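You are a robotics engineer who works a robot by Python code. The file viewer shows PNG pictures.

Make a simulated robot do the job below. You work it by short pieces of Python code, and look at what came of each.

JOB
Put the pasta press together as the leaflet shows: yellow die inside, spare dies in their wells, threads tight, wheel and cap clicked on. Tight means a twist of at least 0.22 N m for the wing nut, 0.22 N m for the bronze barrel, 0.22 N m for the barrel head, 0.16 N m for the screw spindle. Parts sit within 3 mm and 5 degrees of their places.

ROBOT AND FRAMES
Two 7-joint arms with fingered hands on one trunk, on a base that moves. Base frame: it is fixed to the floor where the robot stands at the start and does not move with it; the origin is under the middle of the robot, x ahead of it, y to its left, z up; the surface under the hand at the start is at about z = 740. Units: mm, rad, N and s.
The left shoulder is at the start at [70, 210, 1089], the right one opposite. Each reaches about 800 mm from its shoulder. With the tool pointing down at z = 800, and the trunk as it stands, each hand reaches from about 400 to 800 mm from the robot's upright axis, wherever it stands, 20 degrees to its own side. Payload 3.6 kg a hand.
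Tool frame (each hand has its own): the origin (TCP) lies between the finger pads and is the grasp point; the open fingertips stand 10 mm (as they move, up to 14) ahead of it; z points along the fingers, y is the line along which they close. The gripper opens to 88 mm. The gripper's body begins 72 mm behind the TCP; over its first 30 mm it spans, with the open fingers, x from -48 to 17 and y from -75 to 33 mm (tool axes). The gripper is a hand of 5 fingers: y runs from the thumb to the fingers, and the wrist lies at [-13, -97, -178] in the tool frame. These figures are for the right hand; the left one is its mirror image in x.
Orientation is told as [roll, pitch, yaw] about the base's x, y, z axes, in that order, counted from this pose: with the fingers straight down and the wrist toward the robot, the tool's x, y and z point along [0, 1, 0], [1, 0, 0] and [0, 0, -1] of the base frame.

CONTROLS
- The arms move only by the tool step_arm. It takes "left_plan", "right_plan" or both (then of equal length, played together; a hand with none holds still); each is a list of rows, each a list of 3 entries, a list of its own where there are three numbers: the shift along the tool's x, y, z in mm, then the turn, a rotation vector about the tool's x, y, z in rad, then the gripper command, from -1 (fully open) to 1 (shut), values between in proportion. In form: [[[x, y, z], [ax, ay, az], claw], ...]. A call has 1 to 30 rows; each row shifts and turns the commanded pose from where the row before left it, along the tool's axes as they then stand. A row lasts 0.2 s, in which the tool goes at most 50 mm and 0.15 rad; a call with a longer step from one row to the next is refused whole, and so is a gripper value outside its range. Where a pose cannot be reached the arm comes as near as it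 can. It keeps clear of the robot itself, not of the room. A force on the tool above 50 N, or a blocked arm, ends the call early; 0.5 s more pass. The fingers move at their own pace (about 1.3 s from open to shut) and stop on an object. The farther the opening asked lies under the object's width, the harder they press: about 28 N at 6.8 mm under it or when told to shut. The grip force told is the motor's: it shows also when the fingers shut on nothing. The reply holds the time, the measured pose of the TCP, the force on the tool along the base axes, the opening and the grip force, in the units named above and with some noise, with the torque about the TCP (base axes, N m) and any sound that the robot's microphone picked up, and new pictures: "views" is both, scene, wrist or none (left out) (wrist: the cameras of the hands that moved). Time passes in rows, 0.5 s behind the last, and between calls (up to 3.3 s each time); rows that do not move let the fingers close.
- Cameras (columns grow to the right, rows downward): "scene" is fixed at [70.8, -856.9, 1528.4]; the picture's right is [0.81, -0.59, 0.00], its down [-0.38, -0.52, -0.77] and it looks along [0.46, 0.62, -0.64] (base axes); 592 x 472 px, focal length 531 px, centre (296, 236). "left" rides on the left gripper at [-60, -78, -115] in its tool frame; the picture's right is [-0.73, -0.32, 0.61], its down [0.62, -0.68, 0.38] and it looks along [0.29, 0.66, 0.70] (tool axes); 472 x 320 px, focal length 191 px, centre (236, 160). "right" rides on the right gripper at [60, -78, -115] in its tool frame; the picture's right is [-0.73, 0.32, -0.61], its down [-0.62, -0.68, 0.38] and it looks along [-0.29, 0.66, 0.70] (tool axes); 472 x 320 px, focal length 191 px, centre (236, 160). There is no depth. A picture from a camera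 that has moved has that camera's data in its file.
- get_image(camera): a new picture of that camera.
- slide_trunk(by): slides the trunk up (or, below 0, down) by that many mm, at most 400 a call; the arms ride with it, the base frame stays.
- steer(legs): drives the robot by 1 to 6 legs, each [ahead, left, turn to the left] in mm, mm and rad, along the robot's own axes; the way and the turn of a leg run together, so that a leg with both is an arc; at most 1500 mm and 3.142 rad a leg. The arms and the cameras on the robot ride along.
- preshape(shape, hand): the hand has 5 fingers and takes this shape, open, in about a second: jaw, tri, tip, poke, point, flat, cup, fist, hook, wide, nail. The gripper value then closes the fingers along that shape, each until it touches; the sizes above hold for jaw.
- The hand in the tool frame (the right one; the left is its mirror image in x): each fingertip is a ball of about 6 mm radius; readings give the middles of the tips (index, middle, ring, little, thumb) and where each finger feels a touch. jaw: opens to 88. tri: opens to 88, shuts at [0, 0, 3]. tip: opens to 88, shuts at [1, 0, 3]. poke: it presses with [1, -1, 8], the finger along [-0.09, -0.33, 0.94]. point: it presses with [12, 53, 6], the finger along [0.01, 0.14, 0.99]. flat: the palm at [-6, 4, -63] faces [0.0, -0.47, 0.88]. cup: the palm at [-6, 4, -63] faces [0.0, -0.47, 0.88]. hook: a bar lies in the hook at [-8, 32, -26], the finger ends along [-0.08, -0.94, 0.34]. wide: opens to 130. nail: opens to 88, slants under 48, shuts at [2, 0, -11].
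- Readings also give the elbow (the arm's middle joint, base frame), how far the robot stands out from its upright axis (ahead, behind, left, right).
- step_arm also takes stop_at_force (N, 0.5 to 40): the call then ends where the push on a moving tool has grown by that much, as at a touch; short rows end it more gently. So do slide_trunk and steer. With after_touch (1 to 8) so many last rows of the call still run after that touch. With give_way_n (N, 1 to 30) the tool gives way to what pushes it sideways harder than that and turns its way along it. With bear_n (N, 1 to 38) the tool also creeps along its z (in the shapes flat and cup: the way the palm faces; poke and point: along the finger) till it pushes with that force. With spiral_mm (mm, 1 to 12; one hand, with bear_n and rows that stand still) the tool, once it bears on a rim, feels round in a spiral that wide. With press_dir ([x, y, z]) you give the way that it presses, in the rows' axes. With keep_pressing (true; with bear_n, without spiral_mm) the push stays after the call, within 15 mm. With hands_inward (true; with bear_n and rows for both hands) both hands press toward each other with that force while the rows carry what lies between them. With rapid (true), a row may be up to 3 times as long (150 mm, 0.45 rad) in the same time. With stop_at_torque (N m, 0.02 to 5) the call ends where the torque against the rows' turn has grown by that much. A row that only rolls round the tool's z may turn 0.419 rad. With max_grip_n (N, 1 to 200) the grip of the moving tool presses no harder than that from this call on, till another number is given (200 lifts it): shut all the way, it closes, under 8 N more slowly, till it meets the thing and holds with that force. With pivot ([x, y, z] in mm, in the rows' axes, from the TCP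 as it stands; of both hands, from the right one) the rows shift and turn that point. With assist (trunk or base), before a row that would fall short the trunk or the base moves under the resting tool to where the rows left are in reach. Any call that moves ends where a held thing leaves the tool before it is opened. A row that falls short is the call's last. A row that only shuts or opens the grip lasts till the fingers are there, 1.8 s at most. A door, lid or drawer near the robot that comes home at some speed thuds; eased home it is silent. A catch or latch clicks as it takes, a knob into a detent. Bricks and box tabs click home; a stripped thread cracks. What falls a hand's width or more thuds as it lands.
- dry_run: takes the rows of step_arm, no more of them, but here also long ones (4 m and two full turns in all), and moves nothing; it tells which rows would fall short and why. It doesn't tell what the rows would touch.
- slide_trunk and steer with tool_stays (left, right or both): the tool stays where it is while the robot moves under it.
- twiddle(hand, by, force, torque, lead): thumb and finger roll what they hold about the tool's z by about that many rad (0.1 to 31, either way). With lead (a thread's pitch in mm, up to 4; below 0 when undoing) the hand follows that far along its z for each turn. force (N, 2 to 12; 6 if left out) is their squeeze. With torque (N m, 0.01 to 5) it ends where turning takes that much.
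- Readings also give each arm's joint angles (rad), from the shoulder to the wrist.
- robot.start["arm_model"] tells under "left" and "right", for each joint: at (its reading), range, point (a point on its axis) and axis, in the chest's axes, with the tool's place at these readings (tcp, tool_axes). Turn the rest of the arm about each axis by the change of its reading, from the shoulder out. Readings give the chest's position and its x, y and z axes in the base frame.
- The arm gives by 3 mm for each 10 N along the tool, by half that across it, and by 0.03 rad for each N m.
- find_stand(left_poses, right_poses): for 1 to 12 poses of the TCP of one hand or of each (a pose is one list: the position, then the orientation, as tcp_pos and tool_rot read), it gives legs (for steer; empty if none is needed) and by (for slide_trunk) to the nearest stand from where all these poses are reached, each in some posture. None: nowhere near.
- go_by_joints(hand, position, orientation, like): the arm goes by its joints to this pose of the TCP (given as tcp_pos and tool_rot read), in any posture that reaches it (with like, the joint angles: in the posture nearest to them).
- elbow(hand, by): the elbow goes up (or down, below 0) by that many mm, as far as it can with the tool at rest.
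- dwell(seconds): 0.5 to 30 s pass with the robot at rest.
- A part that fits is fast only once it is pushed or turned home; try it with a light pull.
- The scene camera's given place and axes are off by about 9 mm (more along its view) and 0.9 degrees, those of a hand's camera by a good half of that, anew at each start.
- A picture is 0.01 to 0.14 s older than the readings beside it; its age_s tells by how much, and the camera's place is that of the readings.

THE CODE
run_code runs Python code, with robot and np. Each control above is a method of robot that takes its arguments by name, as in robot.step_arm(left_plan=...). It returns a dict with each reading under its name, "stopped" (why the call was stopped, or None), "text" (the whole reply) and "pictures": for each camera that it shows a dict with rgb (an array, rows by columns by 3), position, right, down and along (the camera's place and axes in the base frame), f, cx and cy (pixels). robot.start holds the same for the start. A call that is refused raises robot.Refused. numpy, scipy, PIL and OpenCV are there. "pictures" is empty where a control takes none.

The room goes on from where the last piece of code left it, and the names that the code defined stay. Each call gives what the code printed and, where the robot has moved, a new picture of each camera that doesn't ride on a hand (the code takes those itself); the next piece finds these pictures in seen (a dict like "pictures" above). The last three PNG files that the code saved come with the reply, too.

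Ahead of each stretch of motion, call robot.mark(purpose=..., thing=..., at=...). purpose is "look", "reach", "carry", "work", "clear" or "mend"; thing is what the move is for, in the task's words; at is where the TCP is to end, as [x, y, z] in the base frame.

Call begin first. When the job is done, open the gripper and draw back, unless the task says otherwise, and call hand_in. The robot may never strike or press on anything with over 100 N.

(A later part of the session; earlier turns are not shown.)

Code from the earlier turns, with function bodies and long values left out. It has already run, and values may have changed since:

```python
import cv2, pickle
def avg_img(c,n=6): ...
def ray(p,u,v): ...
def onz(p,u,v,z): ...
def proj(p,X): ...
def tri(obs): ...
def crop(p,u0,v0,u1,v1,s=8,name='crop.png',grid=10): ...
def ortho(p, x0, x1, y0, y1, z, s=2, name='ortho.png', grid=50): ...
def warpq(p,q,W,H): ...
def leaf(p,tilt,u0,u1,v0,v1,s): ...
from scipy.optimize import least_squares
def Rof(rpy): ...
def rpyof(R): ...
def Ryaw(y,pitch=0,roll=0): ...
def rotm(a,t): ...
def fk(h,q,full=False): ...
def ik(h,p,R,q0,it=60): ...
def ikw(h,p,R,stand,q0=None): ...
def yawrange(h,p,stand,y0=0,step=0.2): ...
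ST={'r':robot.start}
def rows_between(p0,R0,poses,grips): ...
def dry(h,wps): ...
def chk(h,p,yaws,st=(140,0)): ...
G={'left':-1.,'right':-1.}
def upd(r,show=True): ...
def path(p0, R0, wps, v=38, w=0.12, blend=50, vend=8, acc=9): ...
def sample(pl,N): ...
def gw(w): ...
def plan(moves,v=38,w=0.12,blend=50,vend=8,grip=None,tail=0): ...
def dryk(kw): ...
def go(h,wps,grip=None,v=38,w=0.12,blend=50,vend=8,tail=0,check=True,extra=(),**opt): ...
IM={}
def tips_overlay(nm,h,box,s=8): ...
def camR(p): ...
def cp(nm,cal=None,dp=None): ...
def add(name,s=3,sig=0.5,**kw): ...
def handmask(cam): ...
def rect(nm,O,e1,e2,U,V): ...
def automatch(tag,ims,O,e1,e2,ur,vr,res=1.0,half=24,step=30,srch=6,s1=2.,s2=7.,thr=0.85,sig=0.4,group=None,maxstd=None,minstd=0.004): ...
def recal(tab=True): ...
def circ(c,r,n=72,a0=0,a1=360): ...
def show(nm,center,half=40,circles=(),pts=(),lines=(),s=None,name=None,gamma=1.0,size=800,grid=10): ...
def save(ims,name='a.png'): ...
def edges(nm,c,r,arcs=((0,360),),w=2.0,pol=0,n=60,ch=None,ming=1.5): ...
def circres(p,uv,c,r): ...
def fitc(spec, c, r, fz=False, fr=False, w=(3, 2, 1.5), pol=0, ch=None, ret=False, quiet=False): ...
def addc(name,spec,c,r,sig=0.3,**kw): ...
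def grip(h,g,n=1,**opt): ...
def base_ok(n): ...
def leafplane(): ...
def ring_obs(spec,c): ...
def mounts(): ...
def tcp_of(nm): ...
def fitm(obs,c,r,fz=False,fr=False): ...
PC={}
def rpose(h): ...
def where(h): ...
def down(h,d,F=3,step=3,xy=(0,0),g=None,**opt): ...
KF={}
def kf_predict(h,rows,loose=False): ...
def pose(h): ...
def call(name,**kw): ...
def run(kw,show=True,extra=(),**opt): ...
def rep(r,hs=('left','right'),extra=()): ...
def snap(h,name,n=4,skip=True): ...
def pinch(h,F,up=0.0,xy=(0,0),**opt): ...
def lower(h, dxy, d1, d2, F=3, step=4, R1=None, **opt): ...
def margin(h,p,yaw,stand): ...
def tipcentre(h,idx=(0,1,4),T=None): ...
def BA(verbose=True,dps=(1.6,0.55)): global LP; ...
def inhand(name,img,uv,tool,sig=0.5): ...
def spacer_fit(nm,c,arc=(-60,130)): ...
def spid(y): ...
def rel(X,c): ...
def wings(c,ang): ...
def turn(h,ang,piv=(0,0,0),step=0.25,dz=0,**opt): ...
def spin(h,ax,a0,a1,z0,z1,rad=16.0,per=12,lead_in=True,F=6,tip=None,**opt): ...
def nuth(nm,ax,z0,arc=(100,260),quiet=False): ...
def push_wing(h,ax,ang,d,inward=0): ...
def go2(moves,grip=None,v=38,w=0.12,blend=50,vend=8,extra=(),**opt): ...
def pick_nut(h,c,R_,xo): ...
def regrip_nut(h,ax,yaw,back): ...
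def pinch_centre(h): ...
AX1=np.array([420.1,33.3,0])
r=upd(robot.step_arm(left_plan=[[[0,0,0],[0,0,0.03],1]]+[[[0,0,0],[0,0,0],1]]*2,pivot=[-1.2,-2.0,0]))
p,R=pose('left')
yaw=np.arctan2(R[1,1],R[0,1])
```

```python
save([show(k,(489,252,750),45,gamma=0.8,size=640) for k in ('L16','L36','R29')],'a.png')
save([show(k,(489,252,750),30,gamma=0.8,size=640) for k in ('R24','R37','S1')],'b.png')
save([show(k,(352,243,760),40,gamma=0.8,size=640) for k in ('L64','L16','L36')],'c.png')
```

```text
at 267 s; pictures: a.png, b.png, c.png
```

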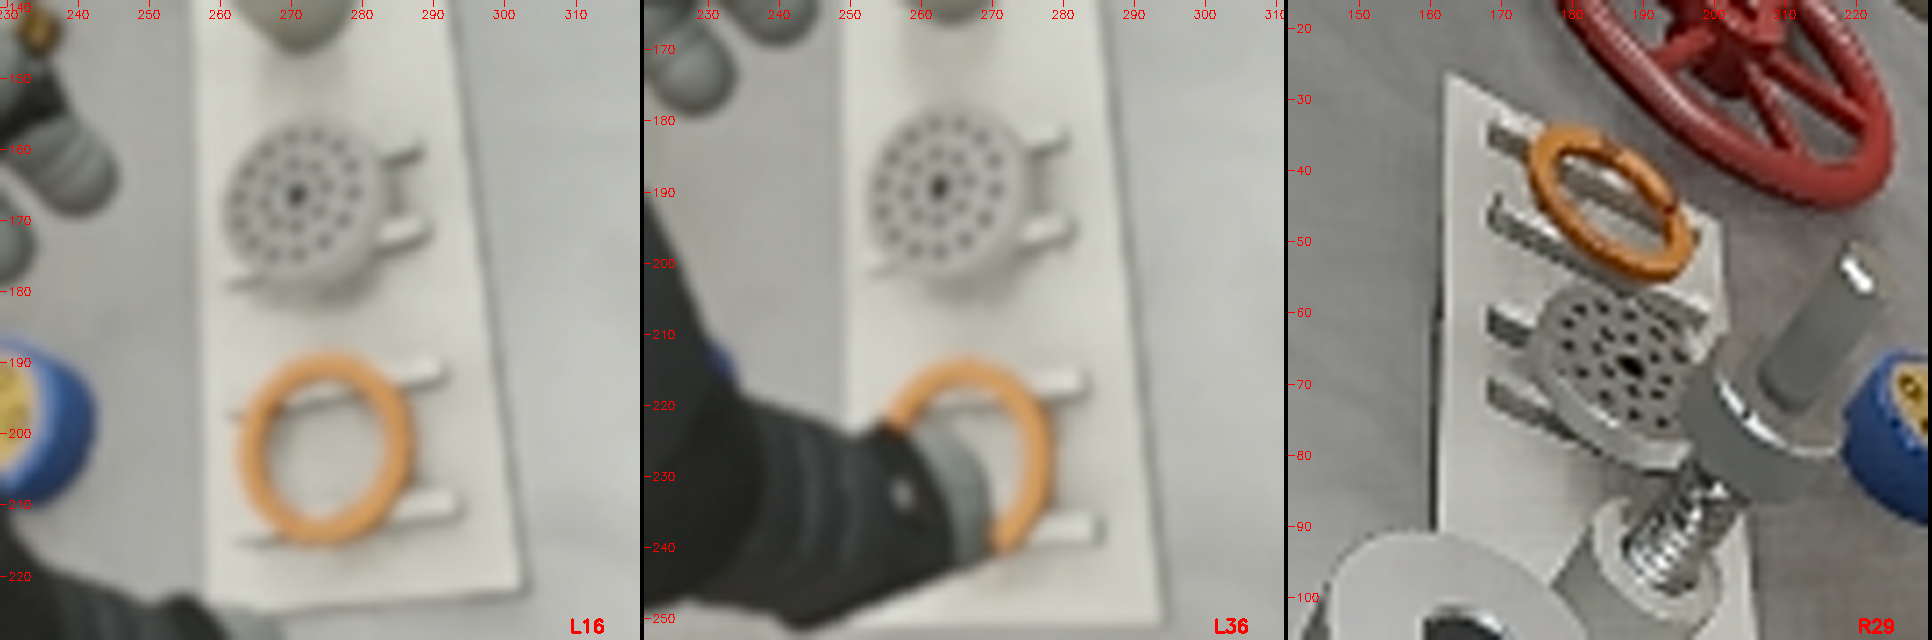

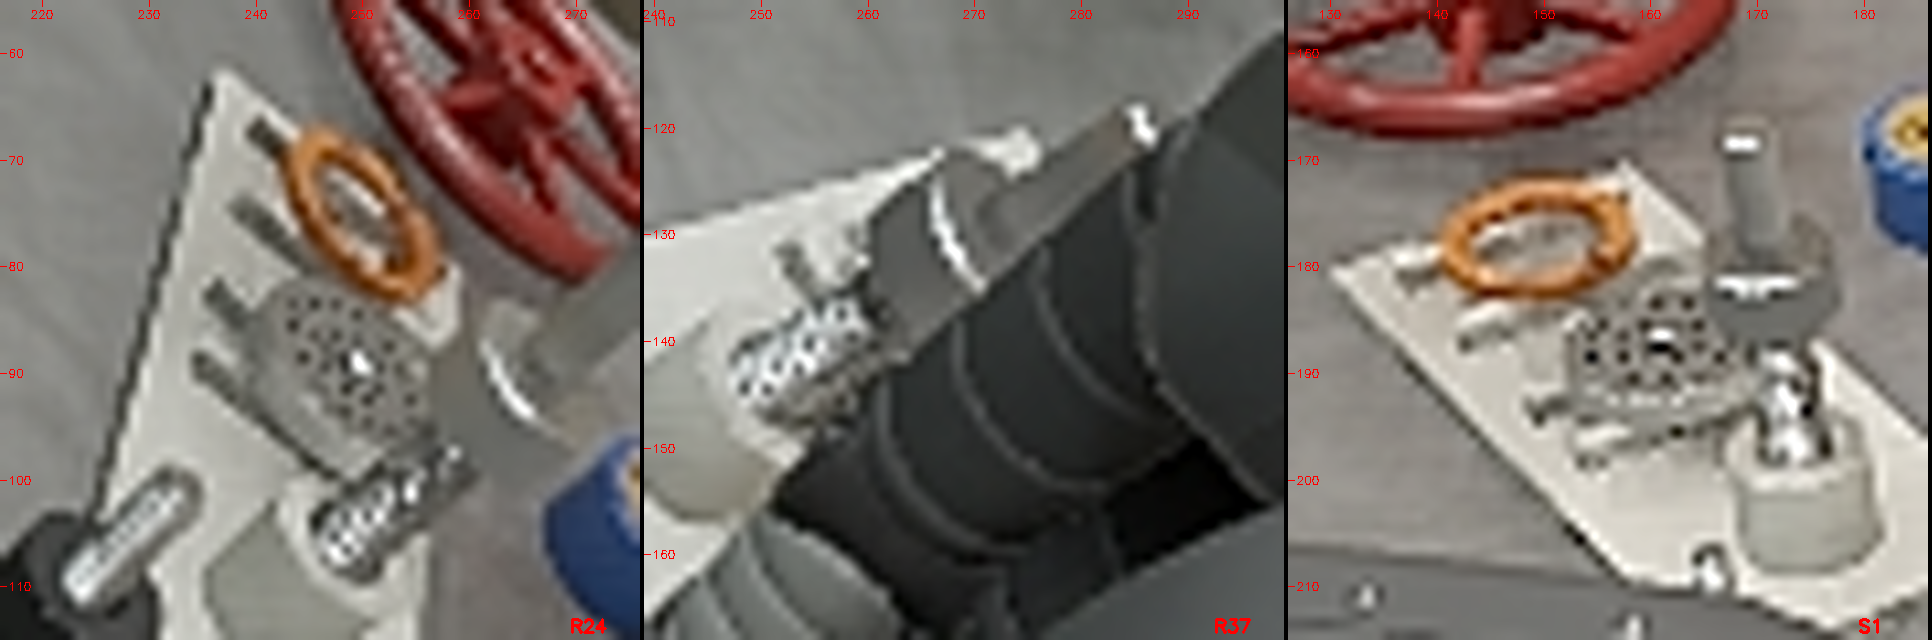

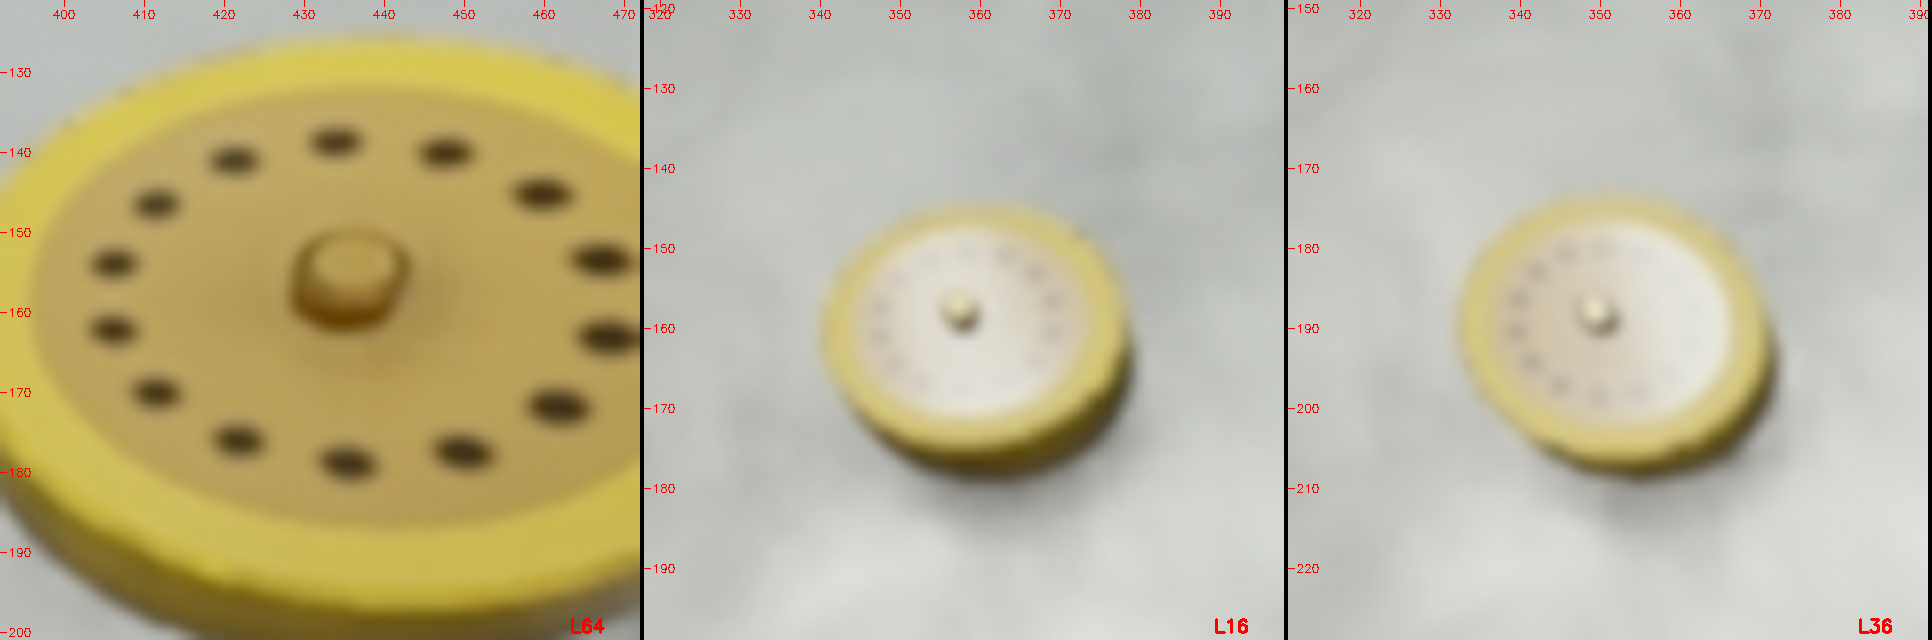

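```python
# die
kn=tri({'L64':(436,154),'L16':(357.3,157.8),'L36':(349.2,187.6)}) if False else None
```

```text
at 267 s; pictures: none, as the robot has not moved
```

```python
T=lambda d:tri([(cp(k),*uv) for k,uv in d.items()])
print('pin top',T({'L64':(436,154),'L16':(357.3,157.6),'L36':(349.2,187.5)}))
print('sieve hole',T({'L16':(270.8,166.4),'L36':(262.7,189.4),'R29':(188.2,67.6),'R24':(249.6,89.2),'S1':(161,187.3)}))
g=fitm({'L16':[(275.5,190.6),(285.5,202),(274,214),(264.5,202.5)],'R29':[(180,35.3),(175.3,41),(190,53),(195.3,51),(191,41.5)],'R24':[(246,68),(243.7,72),(253,82),(256.3,79),(253,72)],'S1':[(150,173.3),(141.8,178),(149,181.5),(157,176.5)]},(488,285,757),19)
sv=fitc({'L16':None,'L36':None},(490.5,220,759),22,fz=True)
print(onz(cp('L64'),435.5,157.5,762))
yd=fitc({'L64':None,'L16':[(-60,120)],'L36':[(-60,120)]},(352,243,762),23.5,w=(4,2,1.5))
save([show('L16',(489,252,750),45,gamma=0.8,size=640,circles=[(g[:3],g[3]),(sv[:3],sv[3])]),show('R29',(489,252,750),45,gamma=0.8,size=640,circles=[(g[:3],g[3]),(sv[:3],sv[3])]),show('L64',(352,243,760),65,gamma=0.8,size=640,circles=[(yd[:3],yd[3]),((yd[0],yd[1],739.8),yd[3])])])
```

```text
pin top (array([352.01, 242.89, 769.73]), [array([2.1, 1.2]), array([ 0.2, -0.8]), array([0.5, 0.3])])
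sieve hole (array([488.48, 221.46, 763.9 ]), [array([-0.2, -0.2]), array([-0.2,  0.1]), array([ 0.2, -0.1]), array([-0.8,  0.2]), array([-0. , -0.3])])
circle [486.46 287.34 758.37  20.18] [ 0.1  0.   0.   0.4  0.1 -0.3  0.1 -0.2 -0.1 -0.4 -0.1 -0.2 -0.6 -0.9  0.4  0.8  0.   0.1]
circle [492.91 218.74 759.    20.18] n 118 med 0.21
[350.19 243.46 762.  ]
circle [351.7  242.75 762.45  23.24] n 92 med 0.28
at 267 s; pictures: a.png
```

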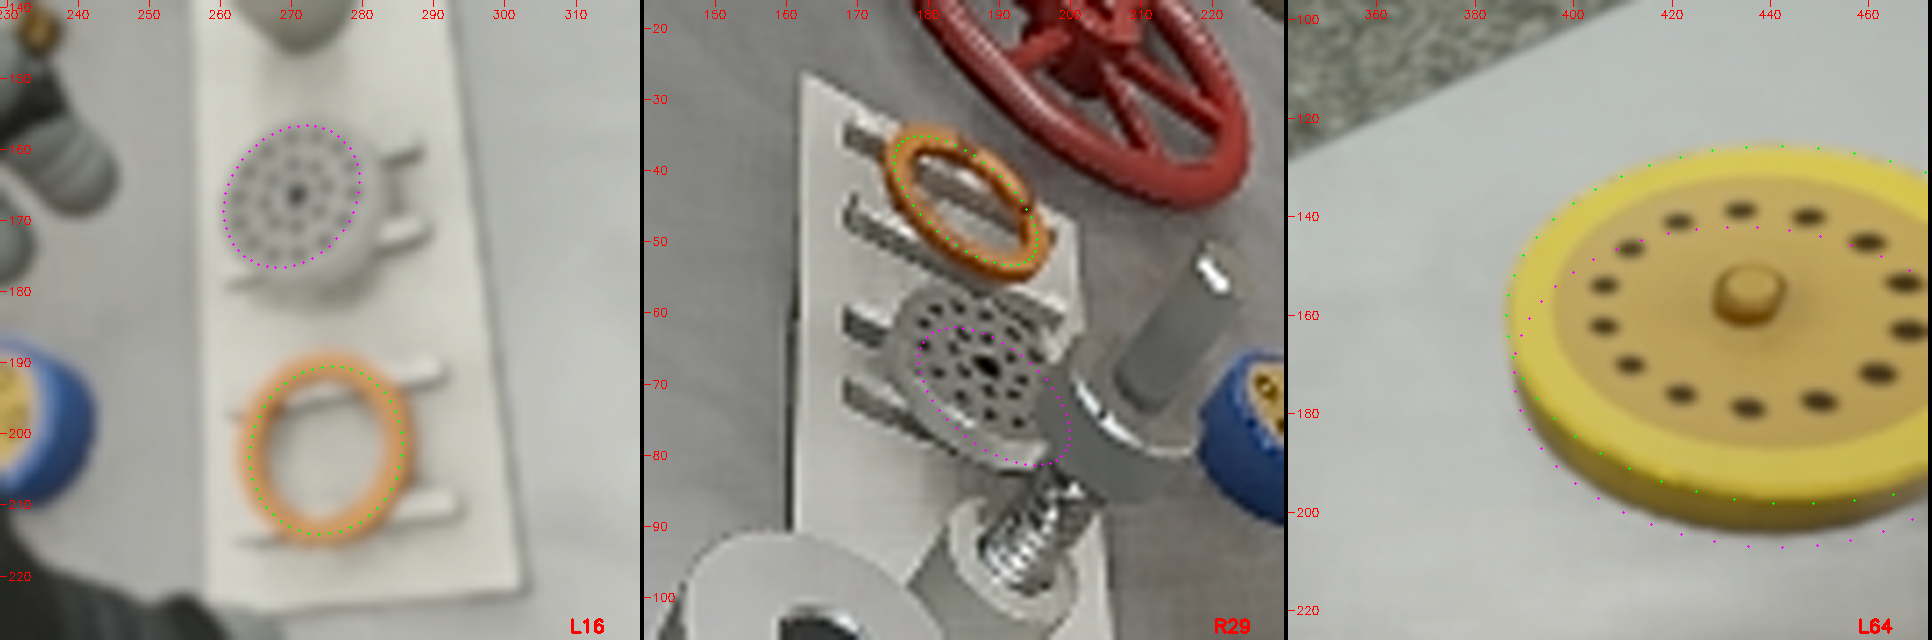

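```python
h='left'
p,R=pose(h)
robot.mark(purpose='clear',thing='wing nut',at=[420,40,890])
r=run({h+'_plan':[[[0,0,0],[0,0,-0.15],gw(36)]]*2+[[[0,0,-6],[0,0,-0.12],gw(36)],[[0,0,-15],[0,0,-0.12],gw(36)],[[0,0,-18],[0,0,-0.12],gw(36)]]})
KF.pop(h);PC.clear()
r=call('preshape',shape='tri',hand=h);G[h]=-1
GK=np.array([486.5,287.3,758.4])
robot.mark(purpose='reach',thing='orange gasket',at=[486.5,287.3,760])
Rg=Ryaw(-1.57)
go(h,[((455,200,890),Ryaw(-1.95)),((GK[0],GK[1],860),Rg),((GK[0],GK[1],788),Rg)],grip=gw(56),extra=('fingertips',))
snap(h,'L79')
save([show('L79',GK,70,gamma=0.9,circles=[(GK,20),(GK,23)])])
```

```text
rows 5 t 268.3 stopped: None
  left [419.3, 32.5, 889.6] [0.003, -0.006, -2.551] F [-0.1, -0.5, 0.2] T [0.04, -0.03, -0.01] w 36.1 gf 0.1
   left joints allow a turn about the tool's z of : [1.571, -1.047]
rows 13 t 272.5 stopped: None
  left [487.6, 288.7, 785.2] [-0.001, -0.001, -1.573] F [-0.4, -0.1, 0.4] T [-0.04, -0.03, -0.02] w 56.0 gf 0.0
   left_fingertips : [[-7.0, 34.0, 2.1], [7.1, 34.0, 3.0], [21.7, -6.6, -47.2], [31.1, -6.5, -51.8], [0.1, -35.2, 3.3]]
   left joints allow a turn about the tool's z of : [1.047, -0.873]
at 272 s; pictures: scene, a.png
```

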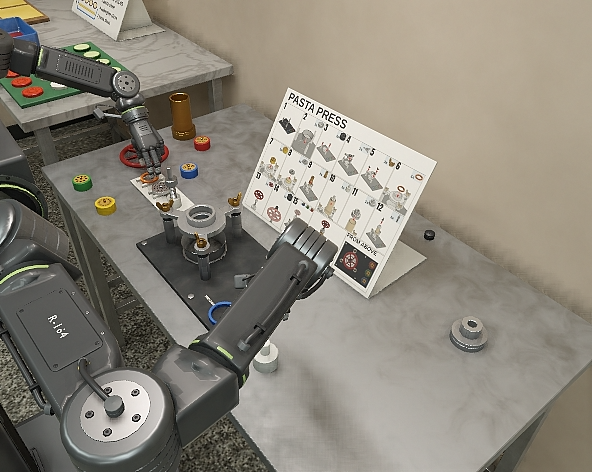

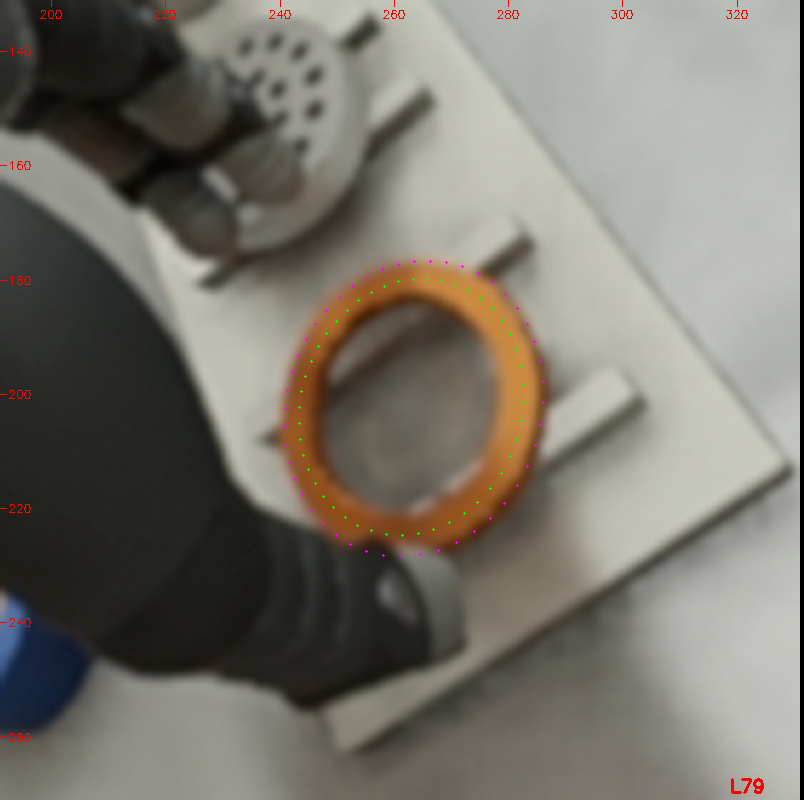

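```python
def torusfit(nm,c,Rm,rt,fz=True,arcs=((0,360),),ch=(1,0,-1),w=2.5,free_rt=True,quiet=False):
    # silhouette points of a torus: rays tangent to the tube
    p=cp(nm);x=np.r_[c,Rm,rt].astype(float)
    E=np.vstack([edges(nm,x[:3],Rm+rt,arcs,w,0,ch=ch),edges(nm,x[:3],Rm-rt*1.15,arcs,w,0,ch=ch)])
    D=np.array([ray(p,*e)[1] for e in E]);o=p['position'];free=[0,1]+([] if fz else [2])+([3,4] if free_rt else [])
    def f(y):
        xx=x.copy();xx[free]=y;C=circ(xx[:3],xx[3],720)-o
        dist=np.sqrt(np.maximum((C**2).sum(1)[None]-(D@C.T)**2,0)).min(1);return dist-xx[4]
    s=least_squares(f,x[free],loss='cauchy',f_scale=0.3,diff_step=None,x_scale=1.0);x[free]=s.x
    if not quiet:print('torus',x,len(E),np.median(abs(s.fun)).round(2))
    return x
t=torusfit('L79',GK,20,3)
t2=torusfit('L79',GK,20,3,fz=False,free_rt=False)
where('left')
save([cv2.resize(IM['L79']['rgb'],None,fx=3,fy=3,interpolation=cv2.INTER_CUBIC)])
```

```text
torus [486.72 287.39 758.4   19.78   2.83] 119 0.21
torus [487.47 286.5  756.6   20.     3.  ] 119 0.18
  > left [487.38 288.23 786.23] [   -0.21    -1.31 -1572.69]
at 272 s; pictures: a.png
```

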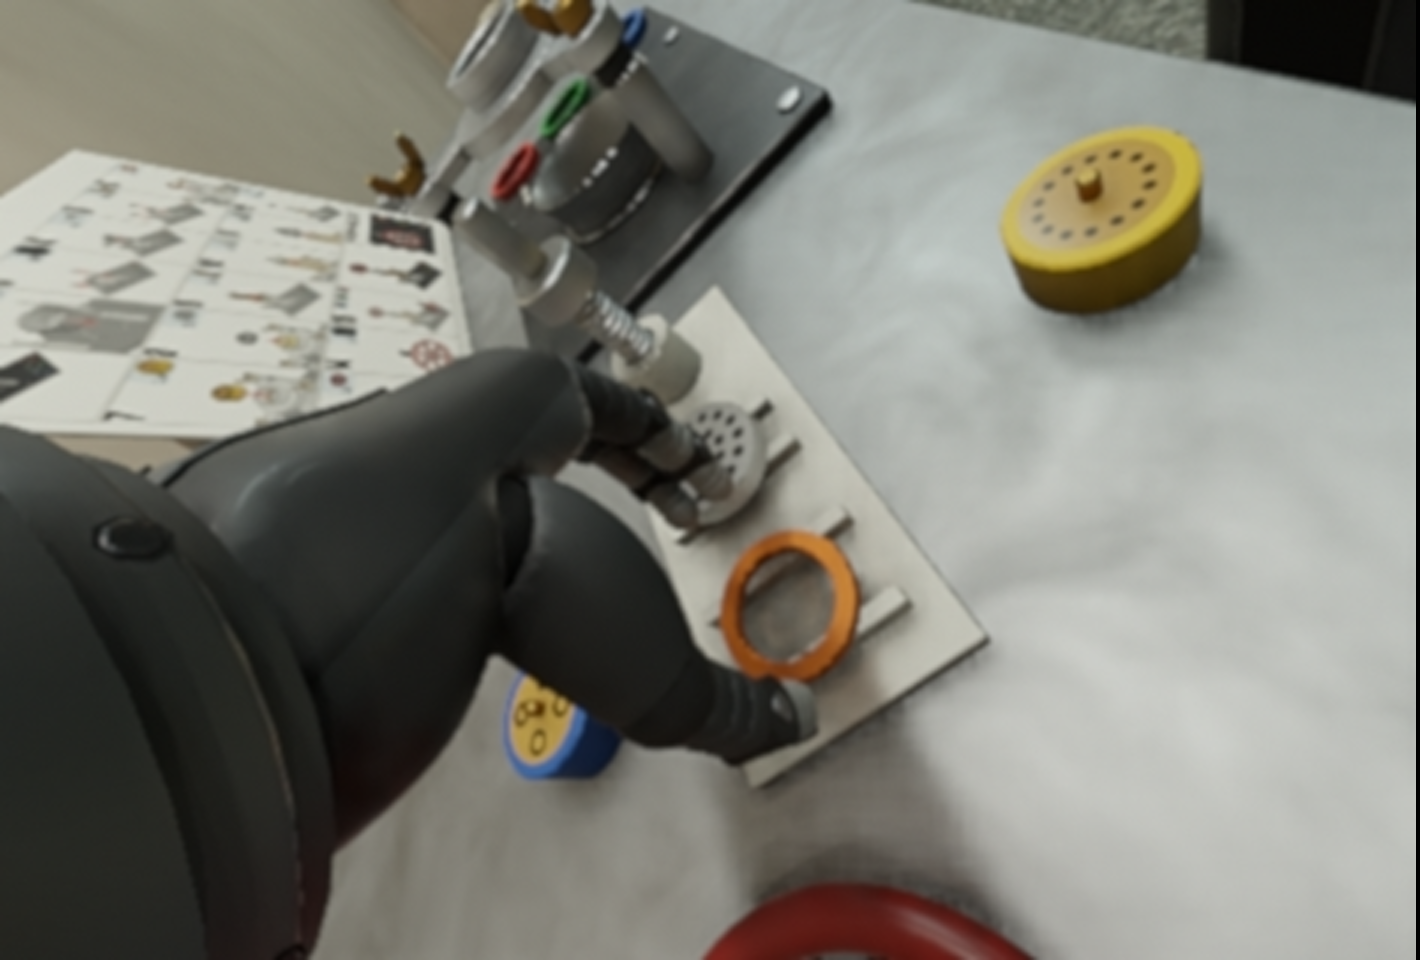

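```python
h='left'
GK=np.array([486.8,287.3,758.0])
p,R=pose(h)
go(h,[((GK[0],GK[1]+0.3,770),Rg)],grip=gw(52),v=12,vend=5,check=False)
p,R=pose(h)
r=down(h,p[2]-760.5,4,3.5,xy=(GK[0]-p[0],GK[1]+0.3-p[1]))
r=pinch(h,4)
where(h)
snap(h,'L80')
t=torusfit('L80',GK,19.8,2.85,free_rt=False)
save([show('L80',GK,70,gamma=0.9,circles=[(t[:3],20),(t[:3],22.7)])])
```

```text
rows 2 t 273.4 stopped: None
  left [486.4, 286.9, 769.7] [-0.001, -0.001, -1.573] F [0.3, -0.1, -0.4] T [0.02, -0.01, -0.02] w 52.0 gf 0.1
   left joints allow a turn about the tool's z of : [1.222, -0.698]
rows 3 t 274.8 stopped: stopped in row 3 (left hand): the force on the tool changed by as much as was asked; the commanded pose now lies on the row's line, as far along as the tool got
  left [487.5, 287.7, 764.2] [0.003, -0.005, -1.571] F [0.1, 0.8, 0.8] T [-0.12, 0.01, 0.03] w 52.4 gf 0.0
   left_touch : [None, [6.9, 44.6, -0.7], None, None, None]
   left joints allow a turn about the tool's z of : [1.222, -0.698]
rows 1 t 276.1 stopped: None
  left [487.2, 285.8, 763.4] [0.0, -0.003, -1.573] F [1.0, -0.5, 1.0] T [-0.01, -0.03, -0.01] w 41.1 gf 4.0
   left_mean force : [0.02, 0.19, 0.51]
   left_fingertips : [[-8.5, 26.1, 3.1], [8.0, 25.3, 3.2], [20.8, -6.5, -48.2], [30.6, -5.9, -54.0], [0.3, -27.2, 1.9]]
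   left_touch : [[-6.8, 21.4, 2.5], [6.0, 22.6, 3.3], None, None, [-0.8, -21.9, 2.3]]
   left joints allow a turn about the tool's z of : [1.222, -0.698]
  > left [487.27 286.51 763.55] [    1.01    -3.84 -1572.95]
torus [487.15 285.02 758.    19.8    2.85] 72 0.28
at 276 s; pictures: scene, a.png
```

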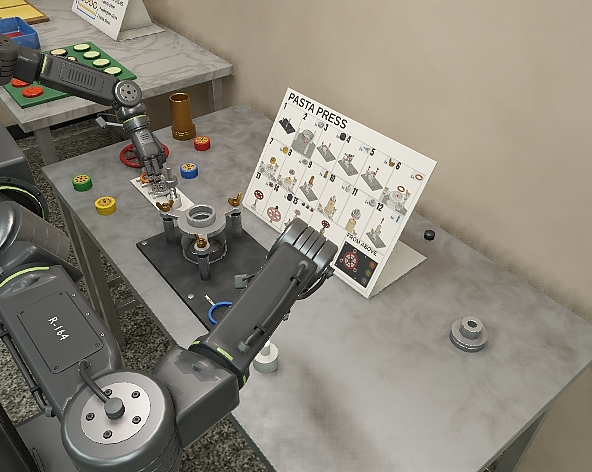

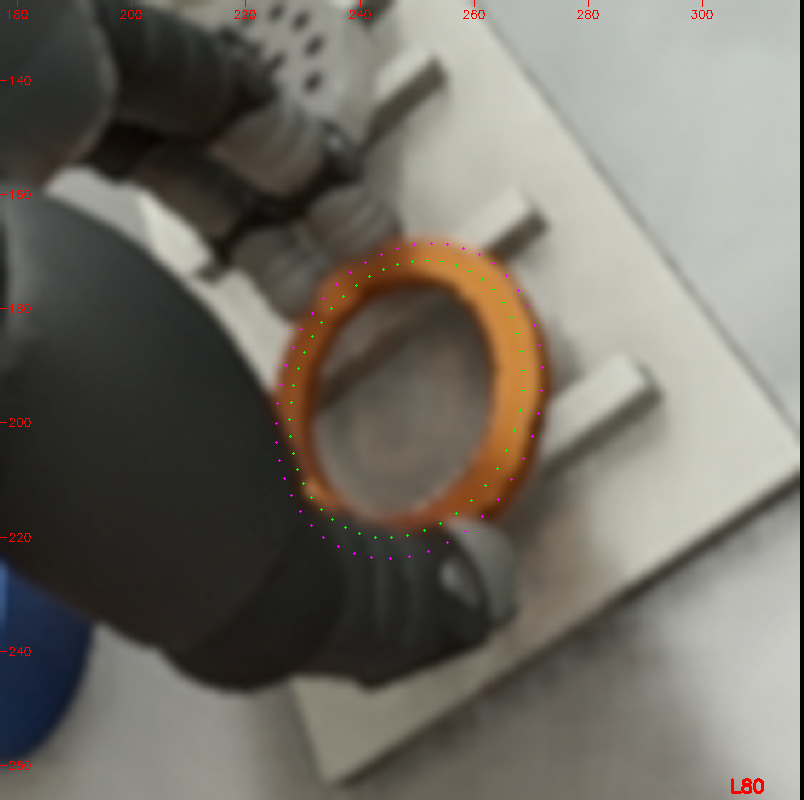

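```python
h='left'
p,R=pose(h)
robot.mark(purpose='carry',thing='orange gasket',at=[464.2,-39.6,860])
go(h,[(p+[0,2,22],Rg)],v=12,vend=10,check=False)
snap(h,'L81')
r=ST['r'];print(r['left_touch'])
if sum(t is not None for t in r['left_touch'])>=2:
    go(h,[((485,280,895),Rg),((464.2,-39.6,895),Rg),((464.2,-39.6,878),Rg)],blend=40,extra=('fingertips',))
    snap(h,'L82');snap('right','R82')
    C=np.array([464.2,-39.6,851.5])
    save([show('L81',(488,240,760),70,gamma=0.9,circles=[((488.5,221.5,763.9),23)],size=640),show('L82',C+[0,0,12],60,gamma=0.9,circles=[(C,24),(C,30)],size=640),show('R82',C+[0,0,10],36,gamma=0.9,circles=[(C,24),(C,30)],size=640)])
```

```text
rows 2 t 277.0 stopped: None
  left [485.4, 288.0, 784.3] [-0.001, -0.001, -1.564] F [0.0, 0.4, -1.1] T [-0.02, -0.02, 0.01] w 39.7 gf 4.0
   left_touch : [[-7.4, 21.4, 3.2], [6.5, 21.4, 3.4], None, None, [-0.9, -23.4, 3.0]]
   left joints allow a turn about the tool's z of : [1.047, -0.873]
[[-7.4, 21.4, 3.2], [6.5, 21.4, 3.4], None, None, [-0.9, -23.4, 3.0]]
rows 15 t 280.5 stopped: None
  left [466.0, -38.5, 877.6] [0.0, 0.004, -1.565] F [0.1, 0.4, -0.1] T [-0.02, 0.03, 0.0] w 39.8 gf 4.1
   left_fingertips : [[-8.1, 25.1, 3.5], [7.5, 24.9, 2.8], [21.0, -3.9, -53.0], [31.2, -4.9, -56.8], [0.1, -27.5, 2.1]]
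   left_touch : [[-6.3, 20.9, 2.7], [6.3, 20.7, 2.5], None, None, [-0.2, -23.1, 1.7]]
   left joints allow a turn about the tool's z of : [1.571, -0.175]
at 281 s; pictures: scene, a.png
```

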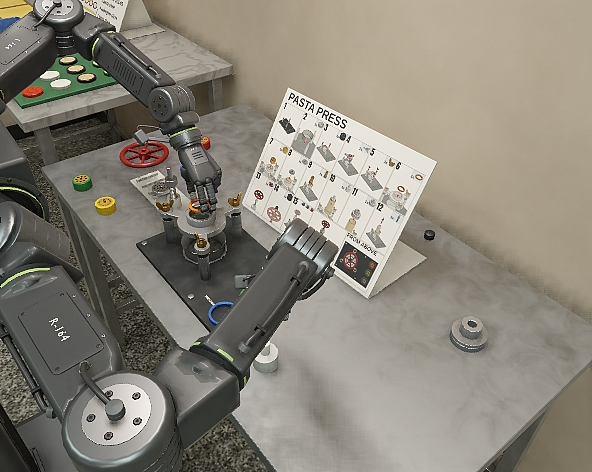

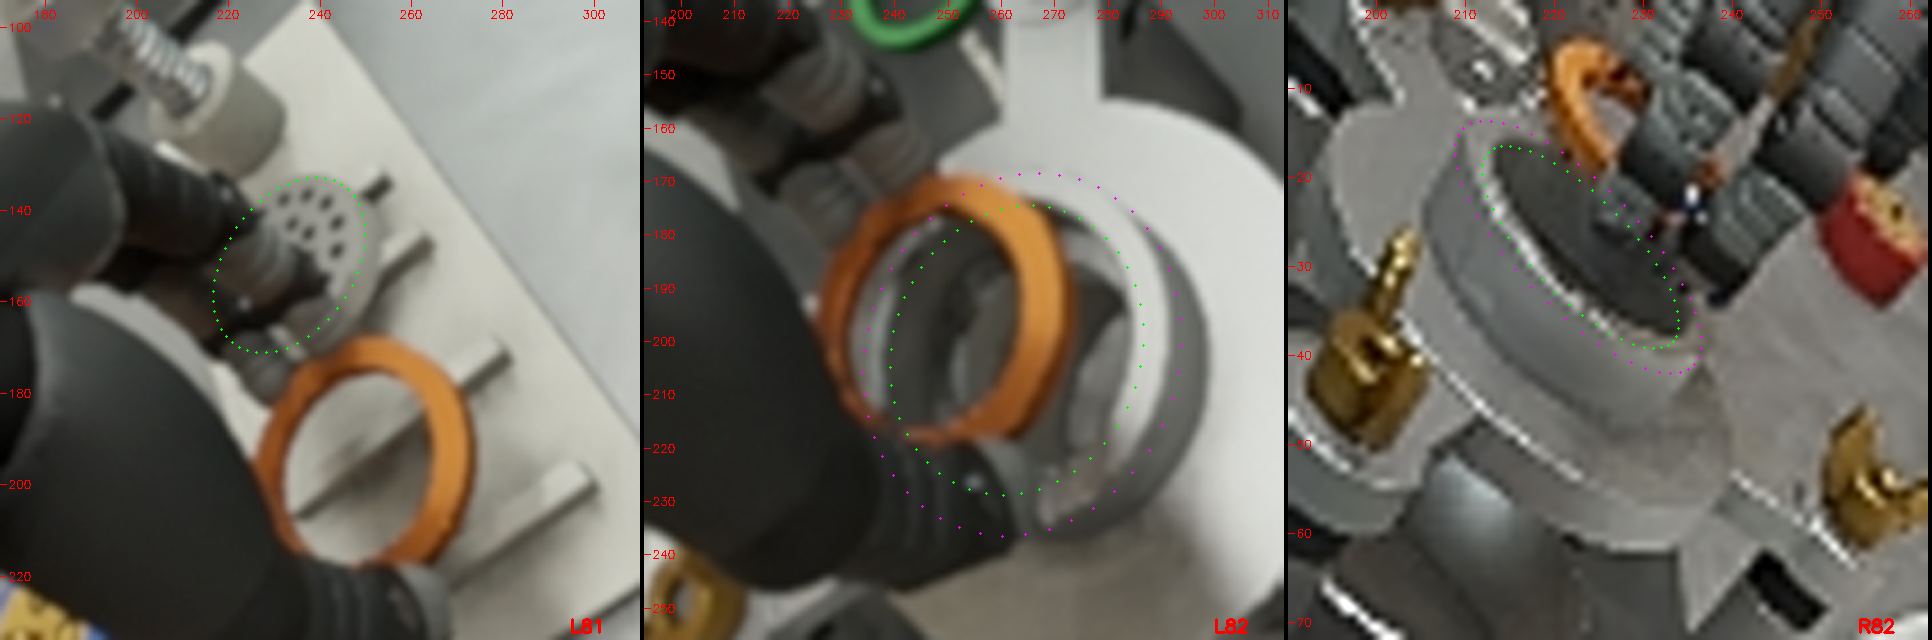

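```python
where('left');p,R=pose('left')
C=np.array([464.2,-39.6,851.5])
save([show('L82',C+[0,0,8],45,gamma=1.2,size=900),show('R82',C+[0,0,12],24,gamma=0.9,size=900,grid=5)])
```

```text
> left [465.38 -38.4  877.91] [    0.49     3.61 -1565.59]
at 281 s; pictures: a.png
```

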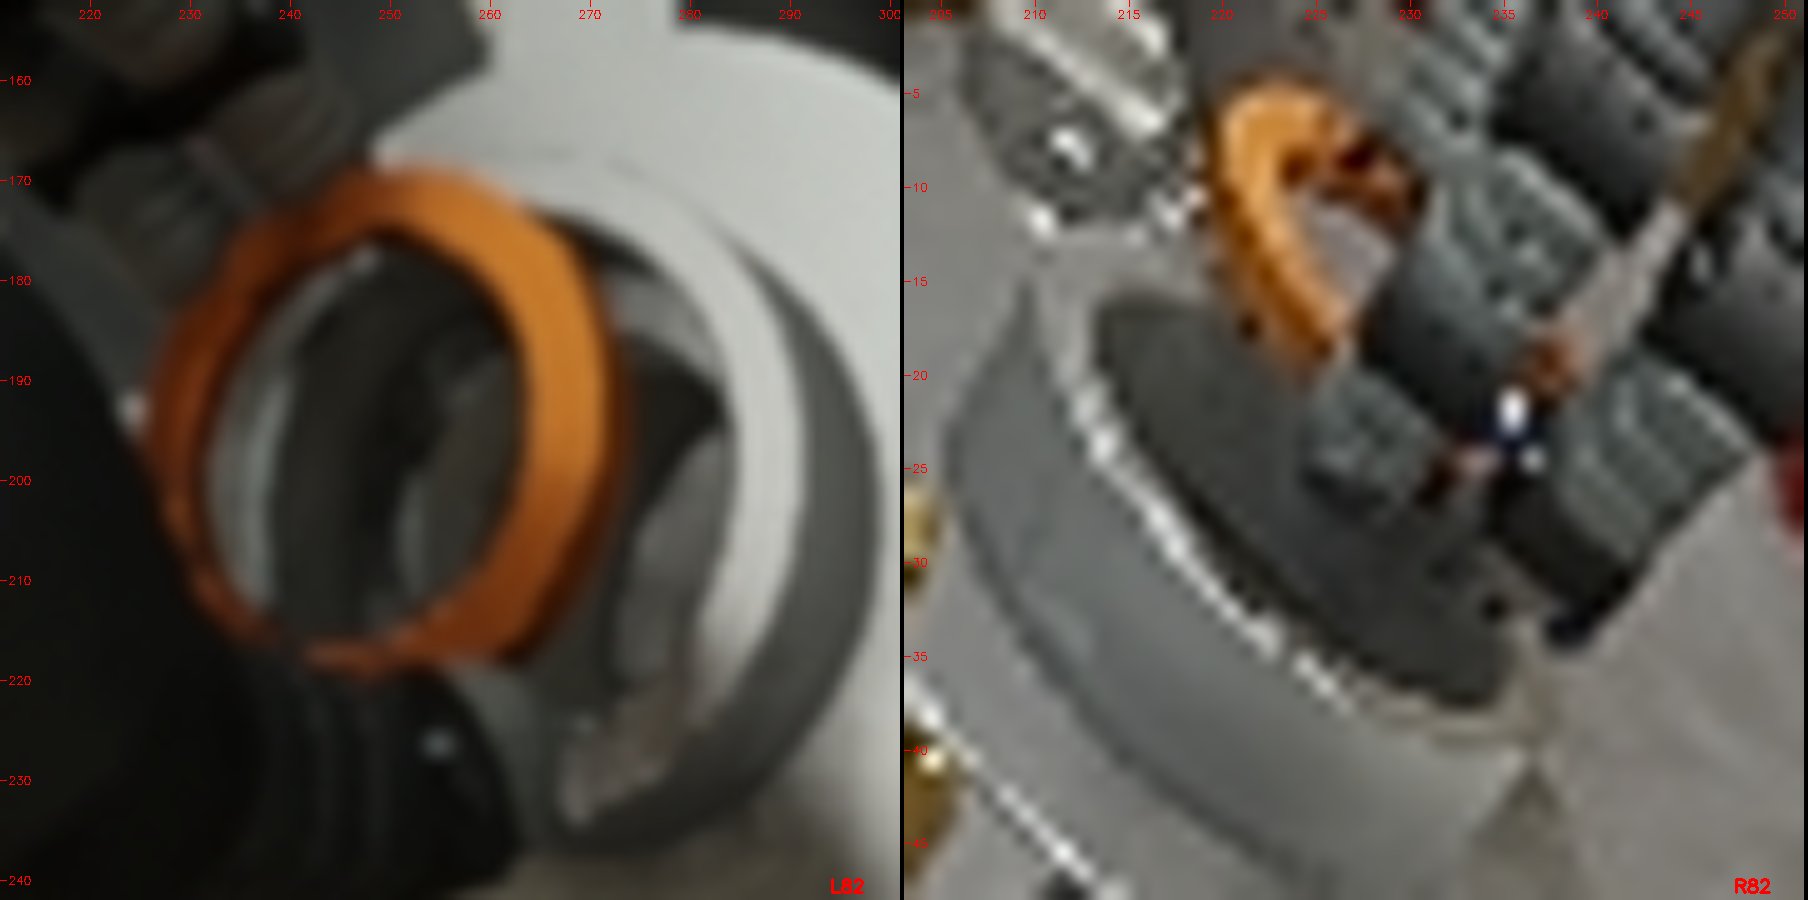

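```python
ci=fitm({'L82':[(238,200),(239.5,188),(245,179.5),(266,173.5),(277,178),(283,187.5),(284.8,197),(281,213),(276,221)]},C,24,fz=True)
co=fitm({'L82':[(283,175),(289,185),(291.5,197),(288.5,213),(281,224.5),(272,168.3),(232.3,200)]},C,30,fz=True)
cb=fitm({'L82':[(299,200),(296,214),(289,226),(279,234),(292,182)]},[464,-39,836.4],30,fz=True,fr=True)
cr=fitm({'R82':[(213,17.5),(215,15.7),(219,16),(214,22),(218,28),(223,33),(228,36.3),(232.5,37.7),(235.3,35)]},C,24,fz=True)
cj=fitm({'L82':[(238,200),(239.5,188),(245,179.5),(266,173.5),(277,178),(283,187.5),(284.8,197),(281,213),(276,221)],'R82':[(213,17.5),(215,15.7),(219,16),(214,22),(218,28),(223,33),(228,36.3),(232.5,37.7),(235.3,35)]},C,24)
gl=[(250,168.7),(259,170),(268,178),(271.5,190),(270.5,202),(262,216),(225.5,195),(228.5,184),(234,175),(243,170.5),(230,211)]
gr=[(223,4.5),(220.2,7.5),(221,12.5),(224.5,18),(226,5.3),(229.5,7.7)]
g1=fitm({'L82':gl},p,22.5,fr=True)
g2=fitm({'L82':gl,'R82':gr},p,22.5)
print('tool',R.T@(g1[:3]-p),R.T@(g2[:3]-p))
save([show('L82',C+[0,0,8],45,gamma=1.0,size=900,circles=[(cj[:3],cj[3]),(g2[:3],g2[3]),(g2[:3]-[0,0,4],g2[3])]),show('R82',C+[0,0,12],24,gamma=0.9,size=900,grid=5,circles=[(cj[:3],cj[3]),(g2[:3],g2[3]),(g2[:3]-[0,0,4],g2[3])])])
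```

```text
circle [466.48 -41.81 851.5   25.56] [ 2.4 -0.  -0.8  0.6 -0.2 -0.  -0.   0.2 -0.2]
circle [465.64 -41.75 851.5   30.44] [-0.   0.2 -0.1 -0.1  0.1  0.  -0. ]
circle [464.83 -41.97 836.4   30.  ] [-0.5  0.4  0.2 -0.4 -0. ]
circle [466.97 -32.6  851.5   24.15] [-0.2  0.3 -0.1 -0.2 -0.1  0.   0.2  0.2 -0.3]
circle [464.62 -39.76 854.77  24.41] [ 1.4 -0.8 -1.5  0.3 -0.3 -0.   0.   0.1 -0.5  0.2  0.9  0.3 -0.1 -0.   0.   0.2  0.3  0. ]
circle [464.72 -38.53 874.45  22.5 ] [ 0.1  0.1  0.1  0.1 -0.4  0.   0.3 -0.5 -1.5 -0.   3.3]
circle [464.54 -38.28 874.84  22.46] [ 0.2  0.1  0.1  0.1 -0.3  0.1  0.3 -0.5 -1.4  0.   3.3 -0.  -0.  -1.1 -1.3 -0.3 -0.3]
tool [-0.67  0.14  3.46] [-0.84 -0.12  3.07]
at 281 s; pictures: a.png
```

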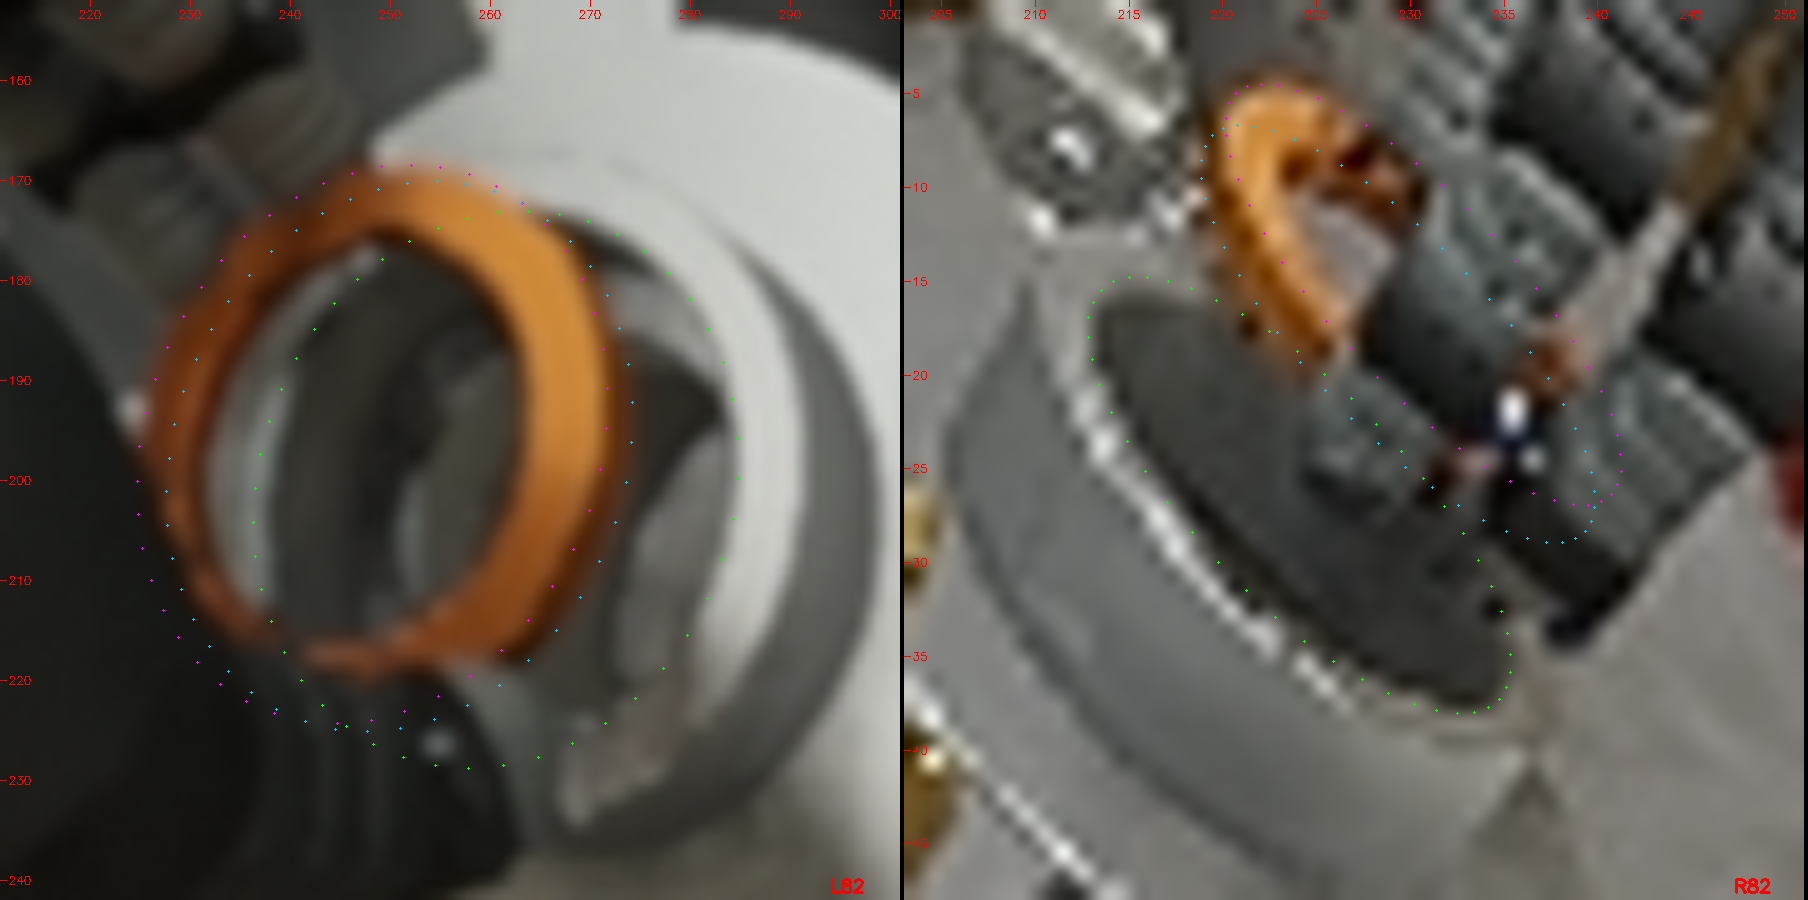

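```python
C=np.array([464.6,-39.8,854.5]);cand=[]
for k in IM:
    if 'tcp' in IM[k] and k[1:].isdigit() and int(k[1:])>=39:
        c=cp(k);uv=proj(c,C);d=(C-c['position'])@c['along']
        if d>0 and 20<uv[0]<452 and 15<uv[1]<300:cand.append((k,int(np.linalg.norm(C-c['position'])),uv.round().astype(int).tolist()))
print(cand)
ks=['R46','R50','L54','L66','L57','R43']
ims=[show(k,C,40,gamma=0.9,size=600,circles=[(C,24.4),(C,30),((C[0],C[1],836.4),30)]) for k in ks]
save(ims[:3],'a.png');save(ims[3:],'b.png')
```

```text
[('R39', 107, [100, 299]), ('L40', 447, [248, 51]), ('R43', 114, [80, 234]), ('R44', 125, [121, 151]), ('R45', 123, [123, 148]), ('R46', 112, [122, 194]), ('R47', 115, [116, 172]), ('R48', 115, [117, 170]), ('R49', 116, [115, 171]), ('R50', 112, [109, 191]), ('R51', 156, [99, 222]), ('R52', 417, [225, 27]), ('L54', 231, [208, 173]), ('R54', 418, [225, 27]), ('L55', 178, [190, 299]), ('R55', 417, [225, 27]), ('L56', 182, [199, 299]), ('R56', 417, [224, 26]), ('R57', 417, [224, 26]), ('L57', 186, [189, 270]), ('R58', 417, [224, 26]), ('L58', 179, [195, 250]), ('R59', 417, [224, 27]), ('L59', 195, [182, 239]), ('R60', 418, [224, 27]), ('R61', 419, [226, 28]), ('L62', 203, [184, 253]), ('R63', 418, [225, 27]), ('L66', 224, [231, 143]), ('R66', 417, [225, 27]), ('L67', 208, [218, 133]), ('R67', 417, [225, 27]), ('L68', 208, [217, 132]), ('L69', 198, [175, 249]), ('L70', 202, [180, 249]), ('L71', 212, [174, 229]), ('L72', 229, [165, 220]), ('L73', 216, [172, 223]), ('L74', 207, [172, 216]), ('L75', 194, [171, 252]), ('L76', 191, [172, 260]), ('L82', 171, [259, 199]), ('R82', 417, [224, 27])]
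at 281 s; pictures: a.png, b.png
```

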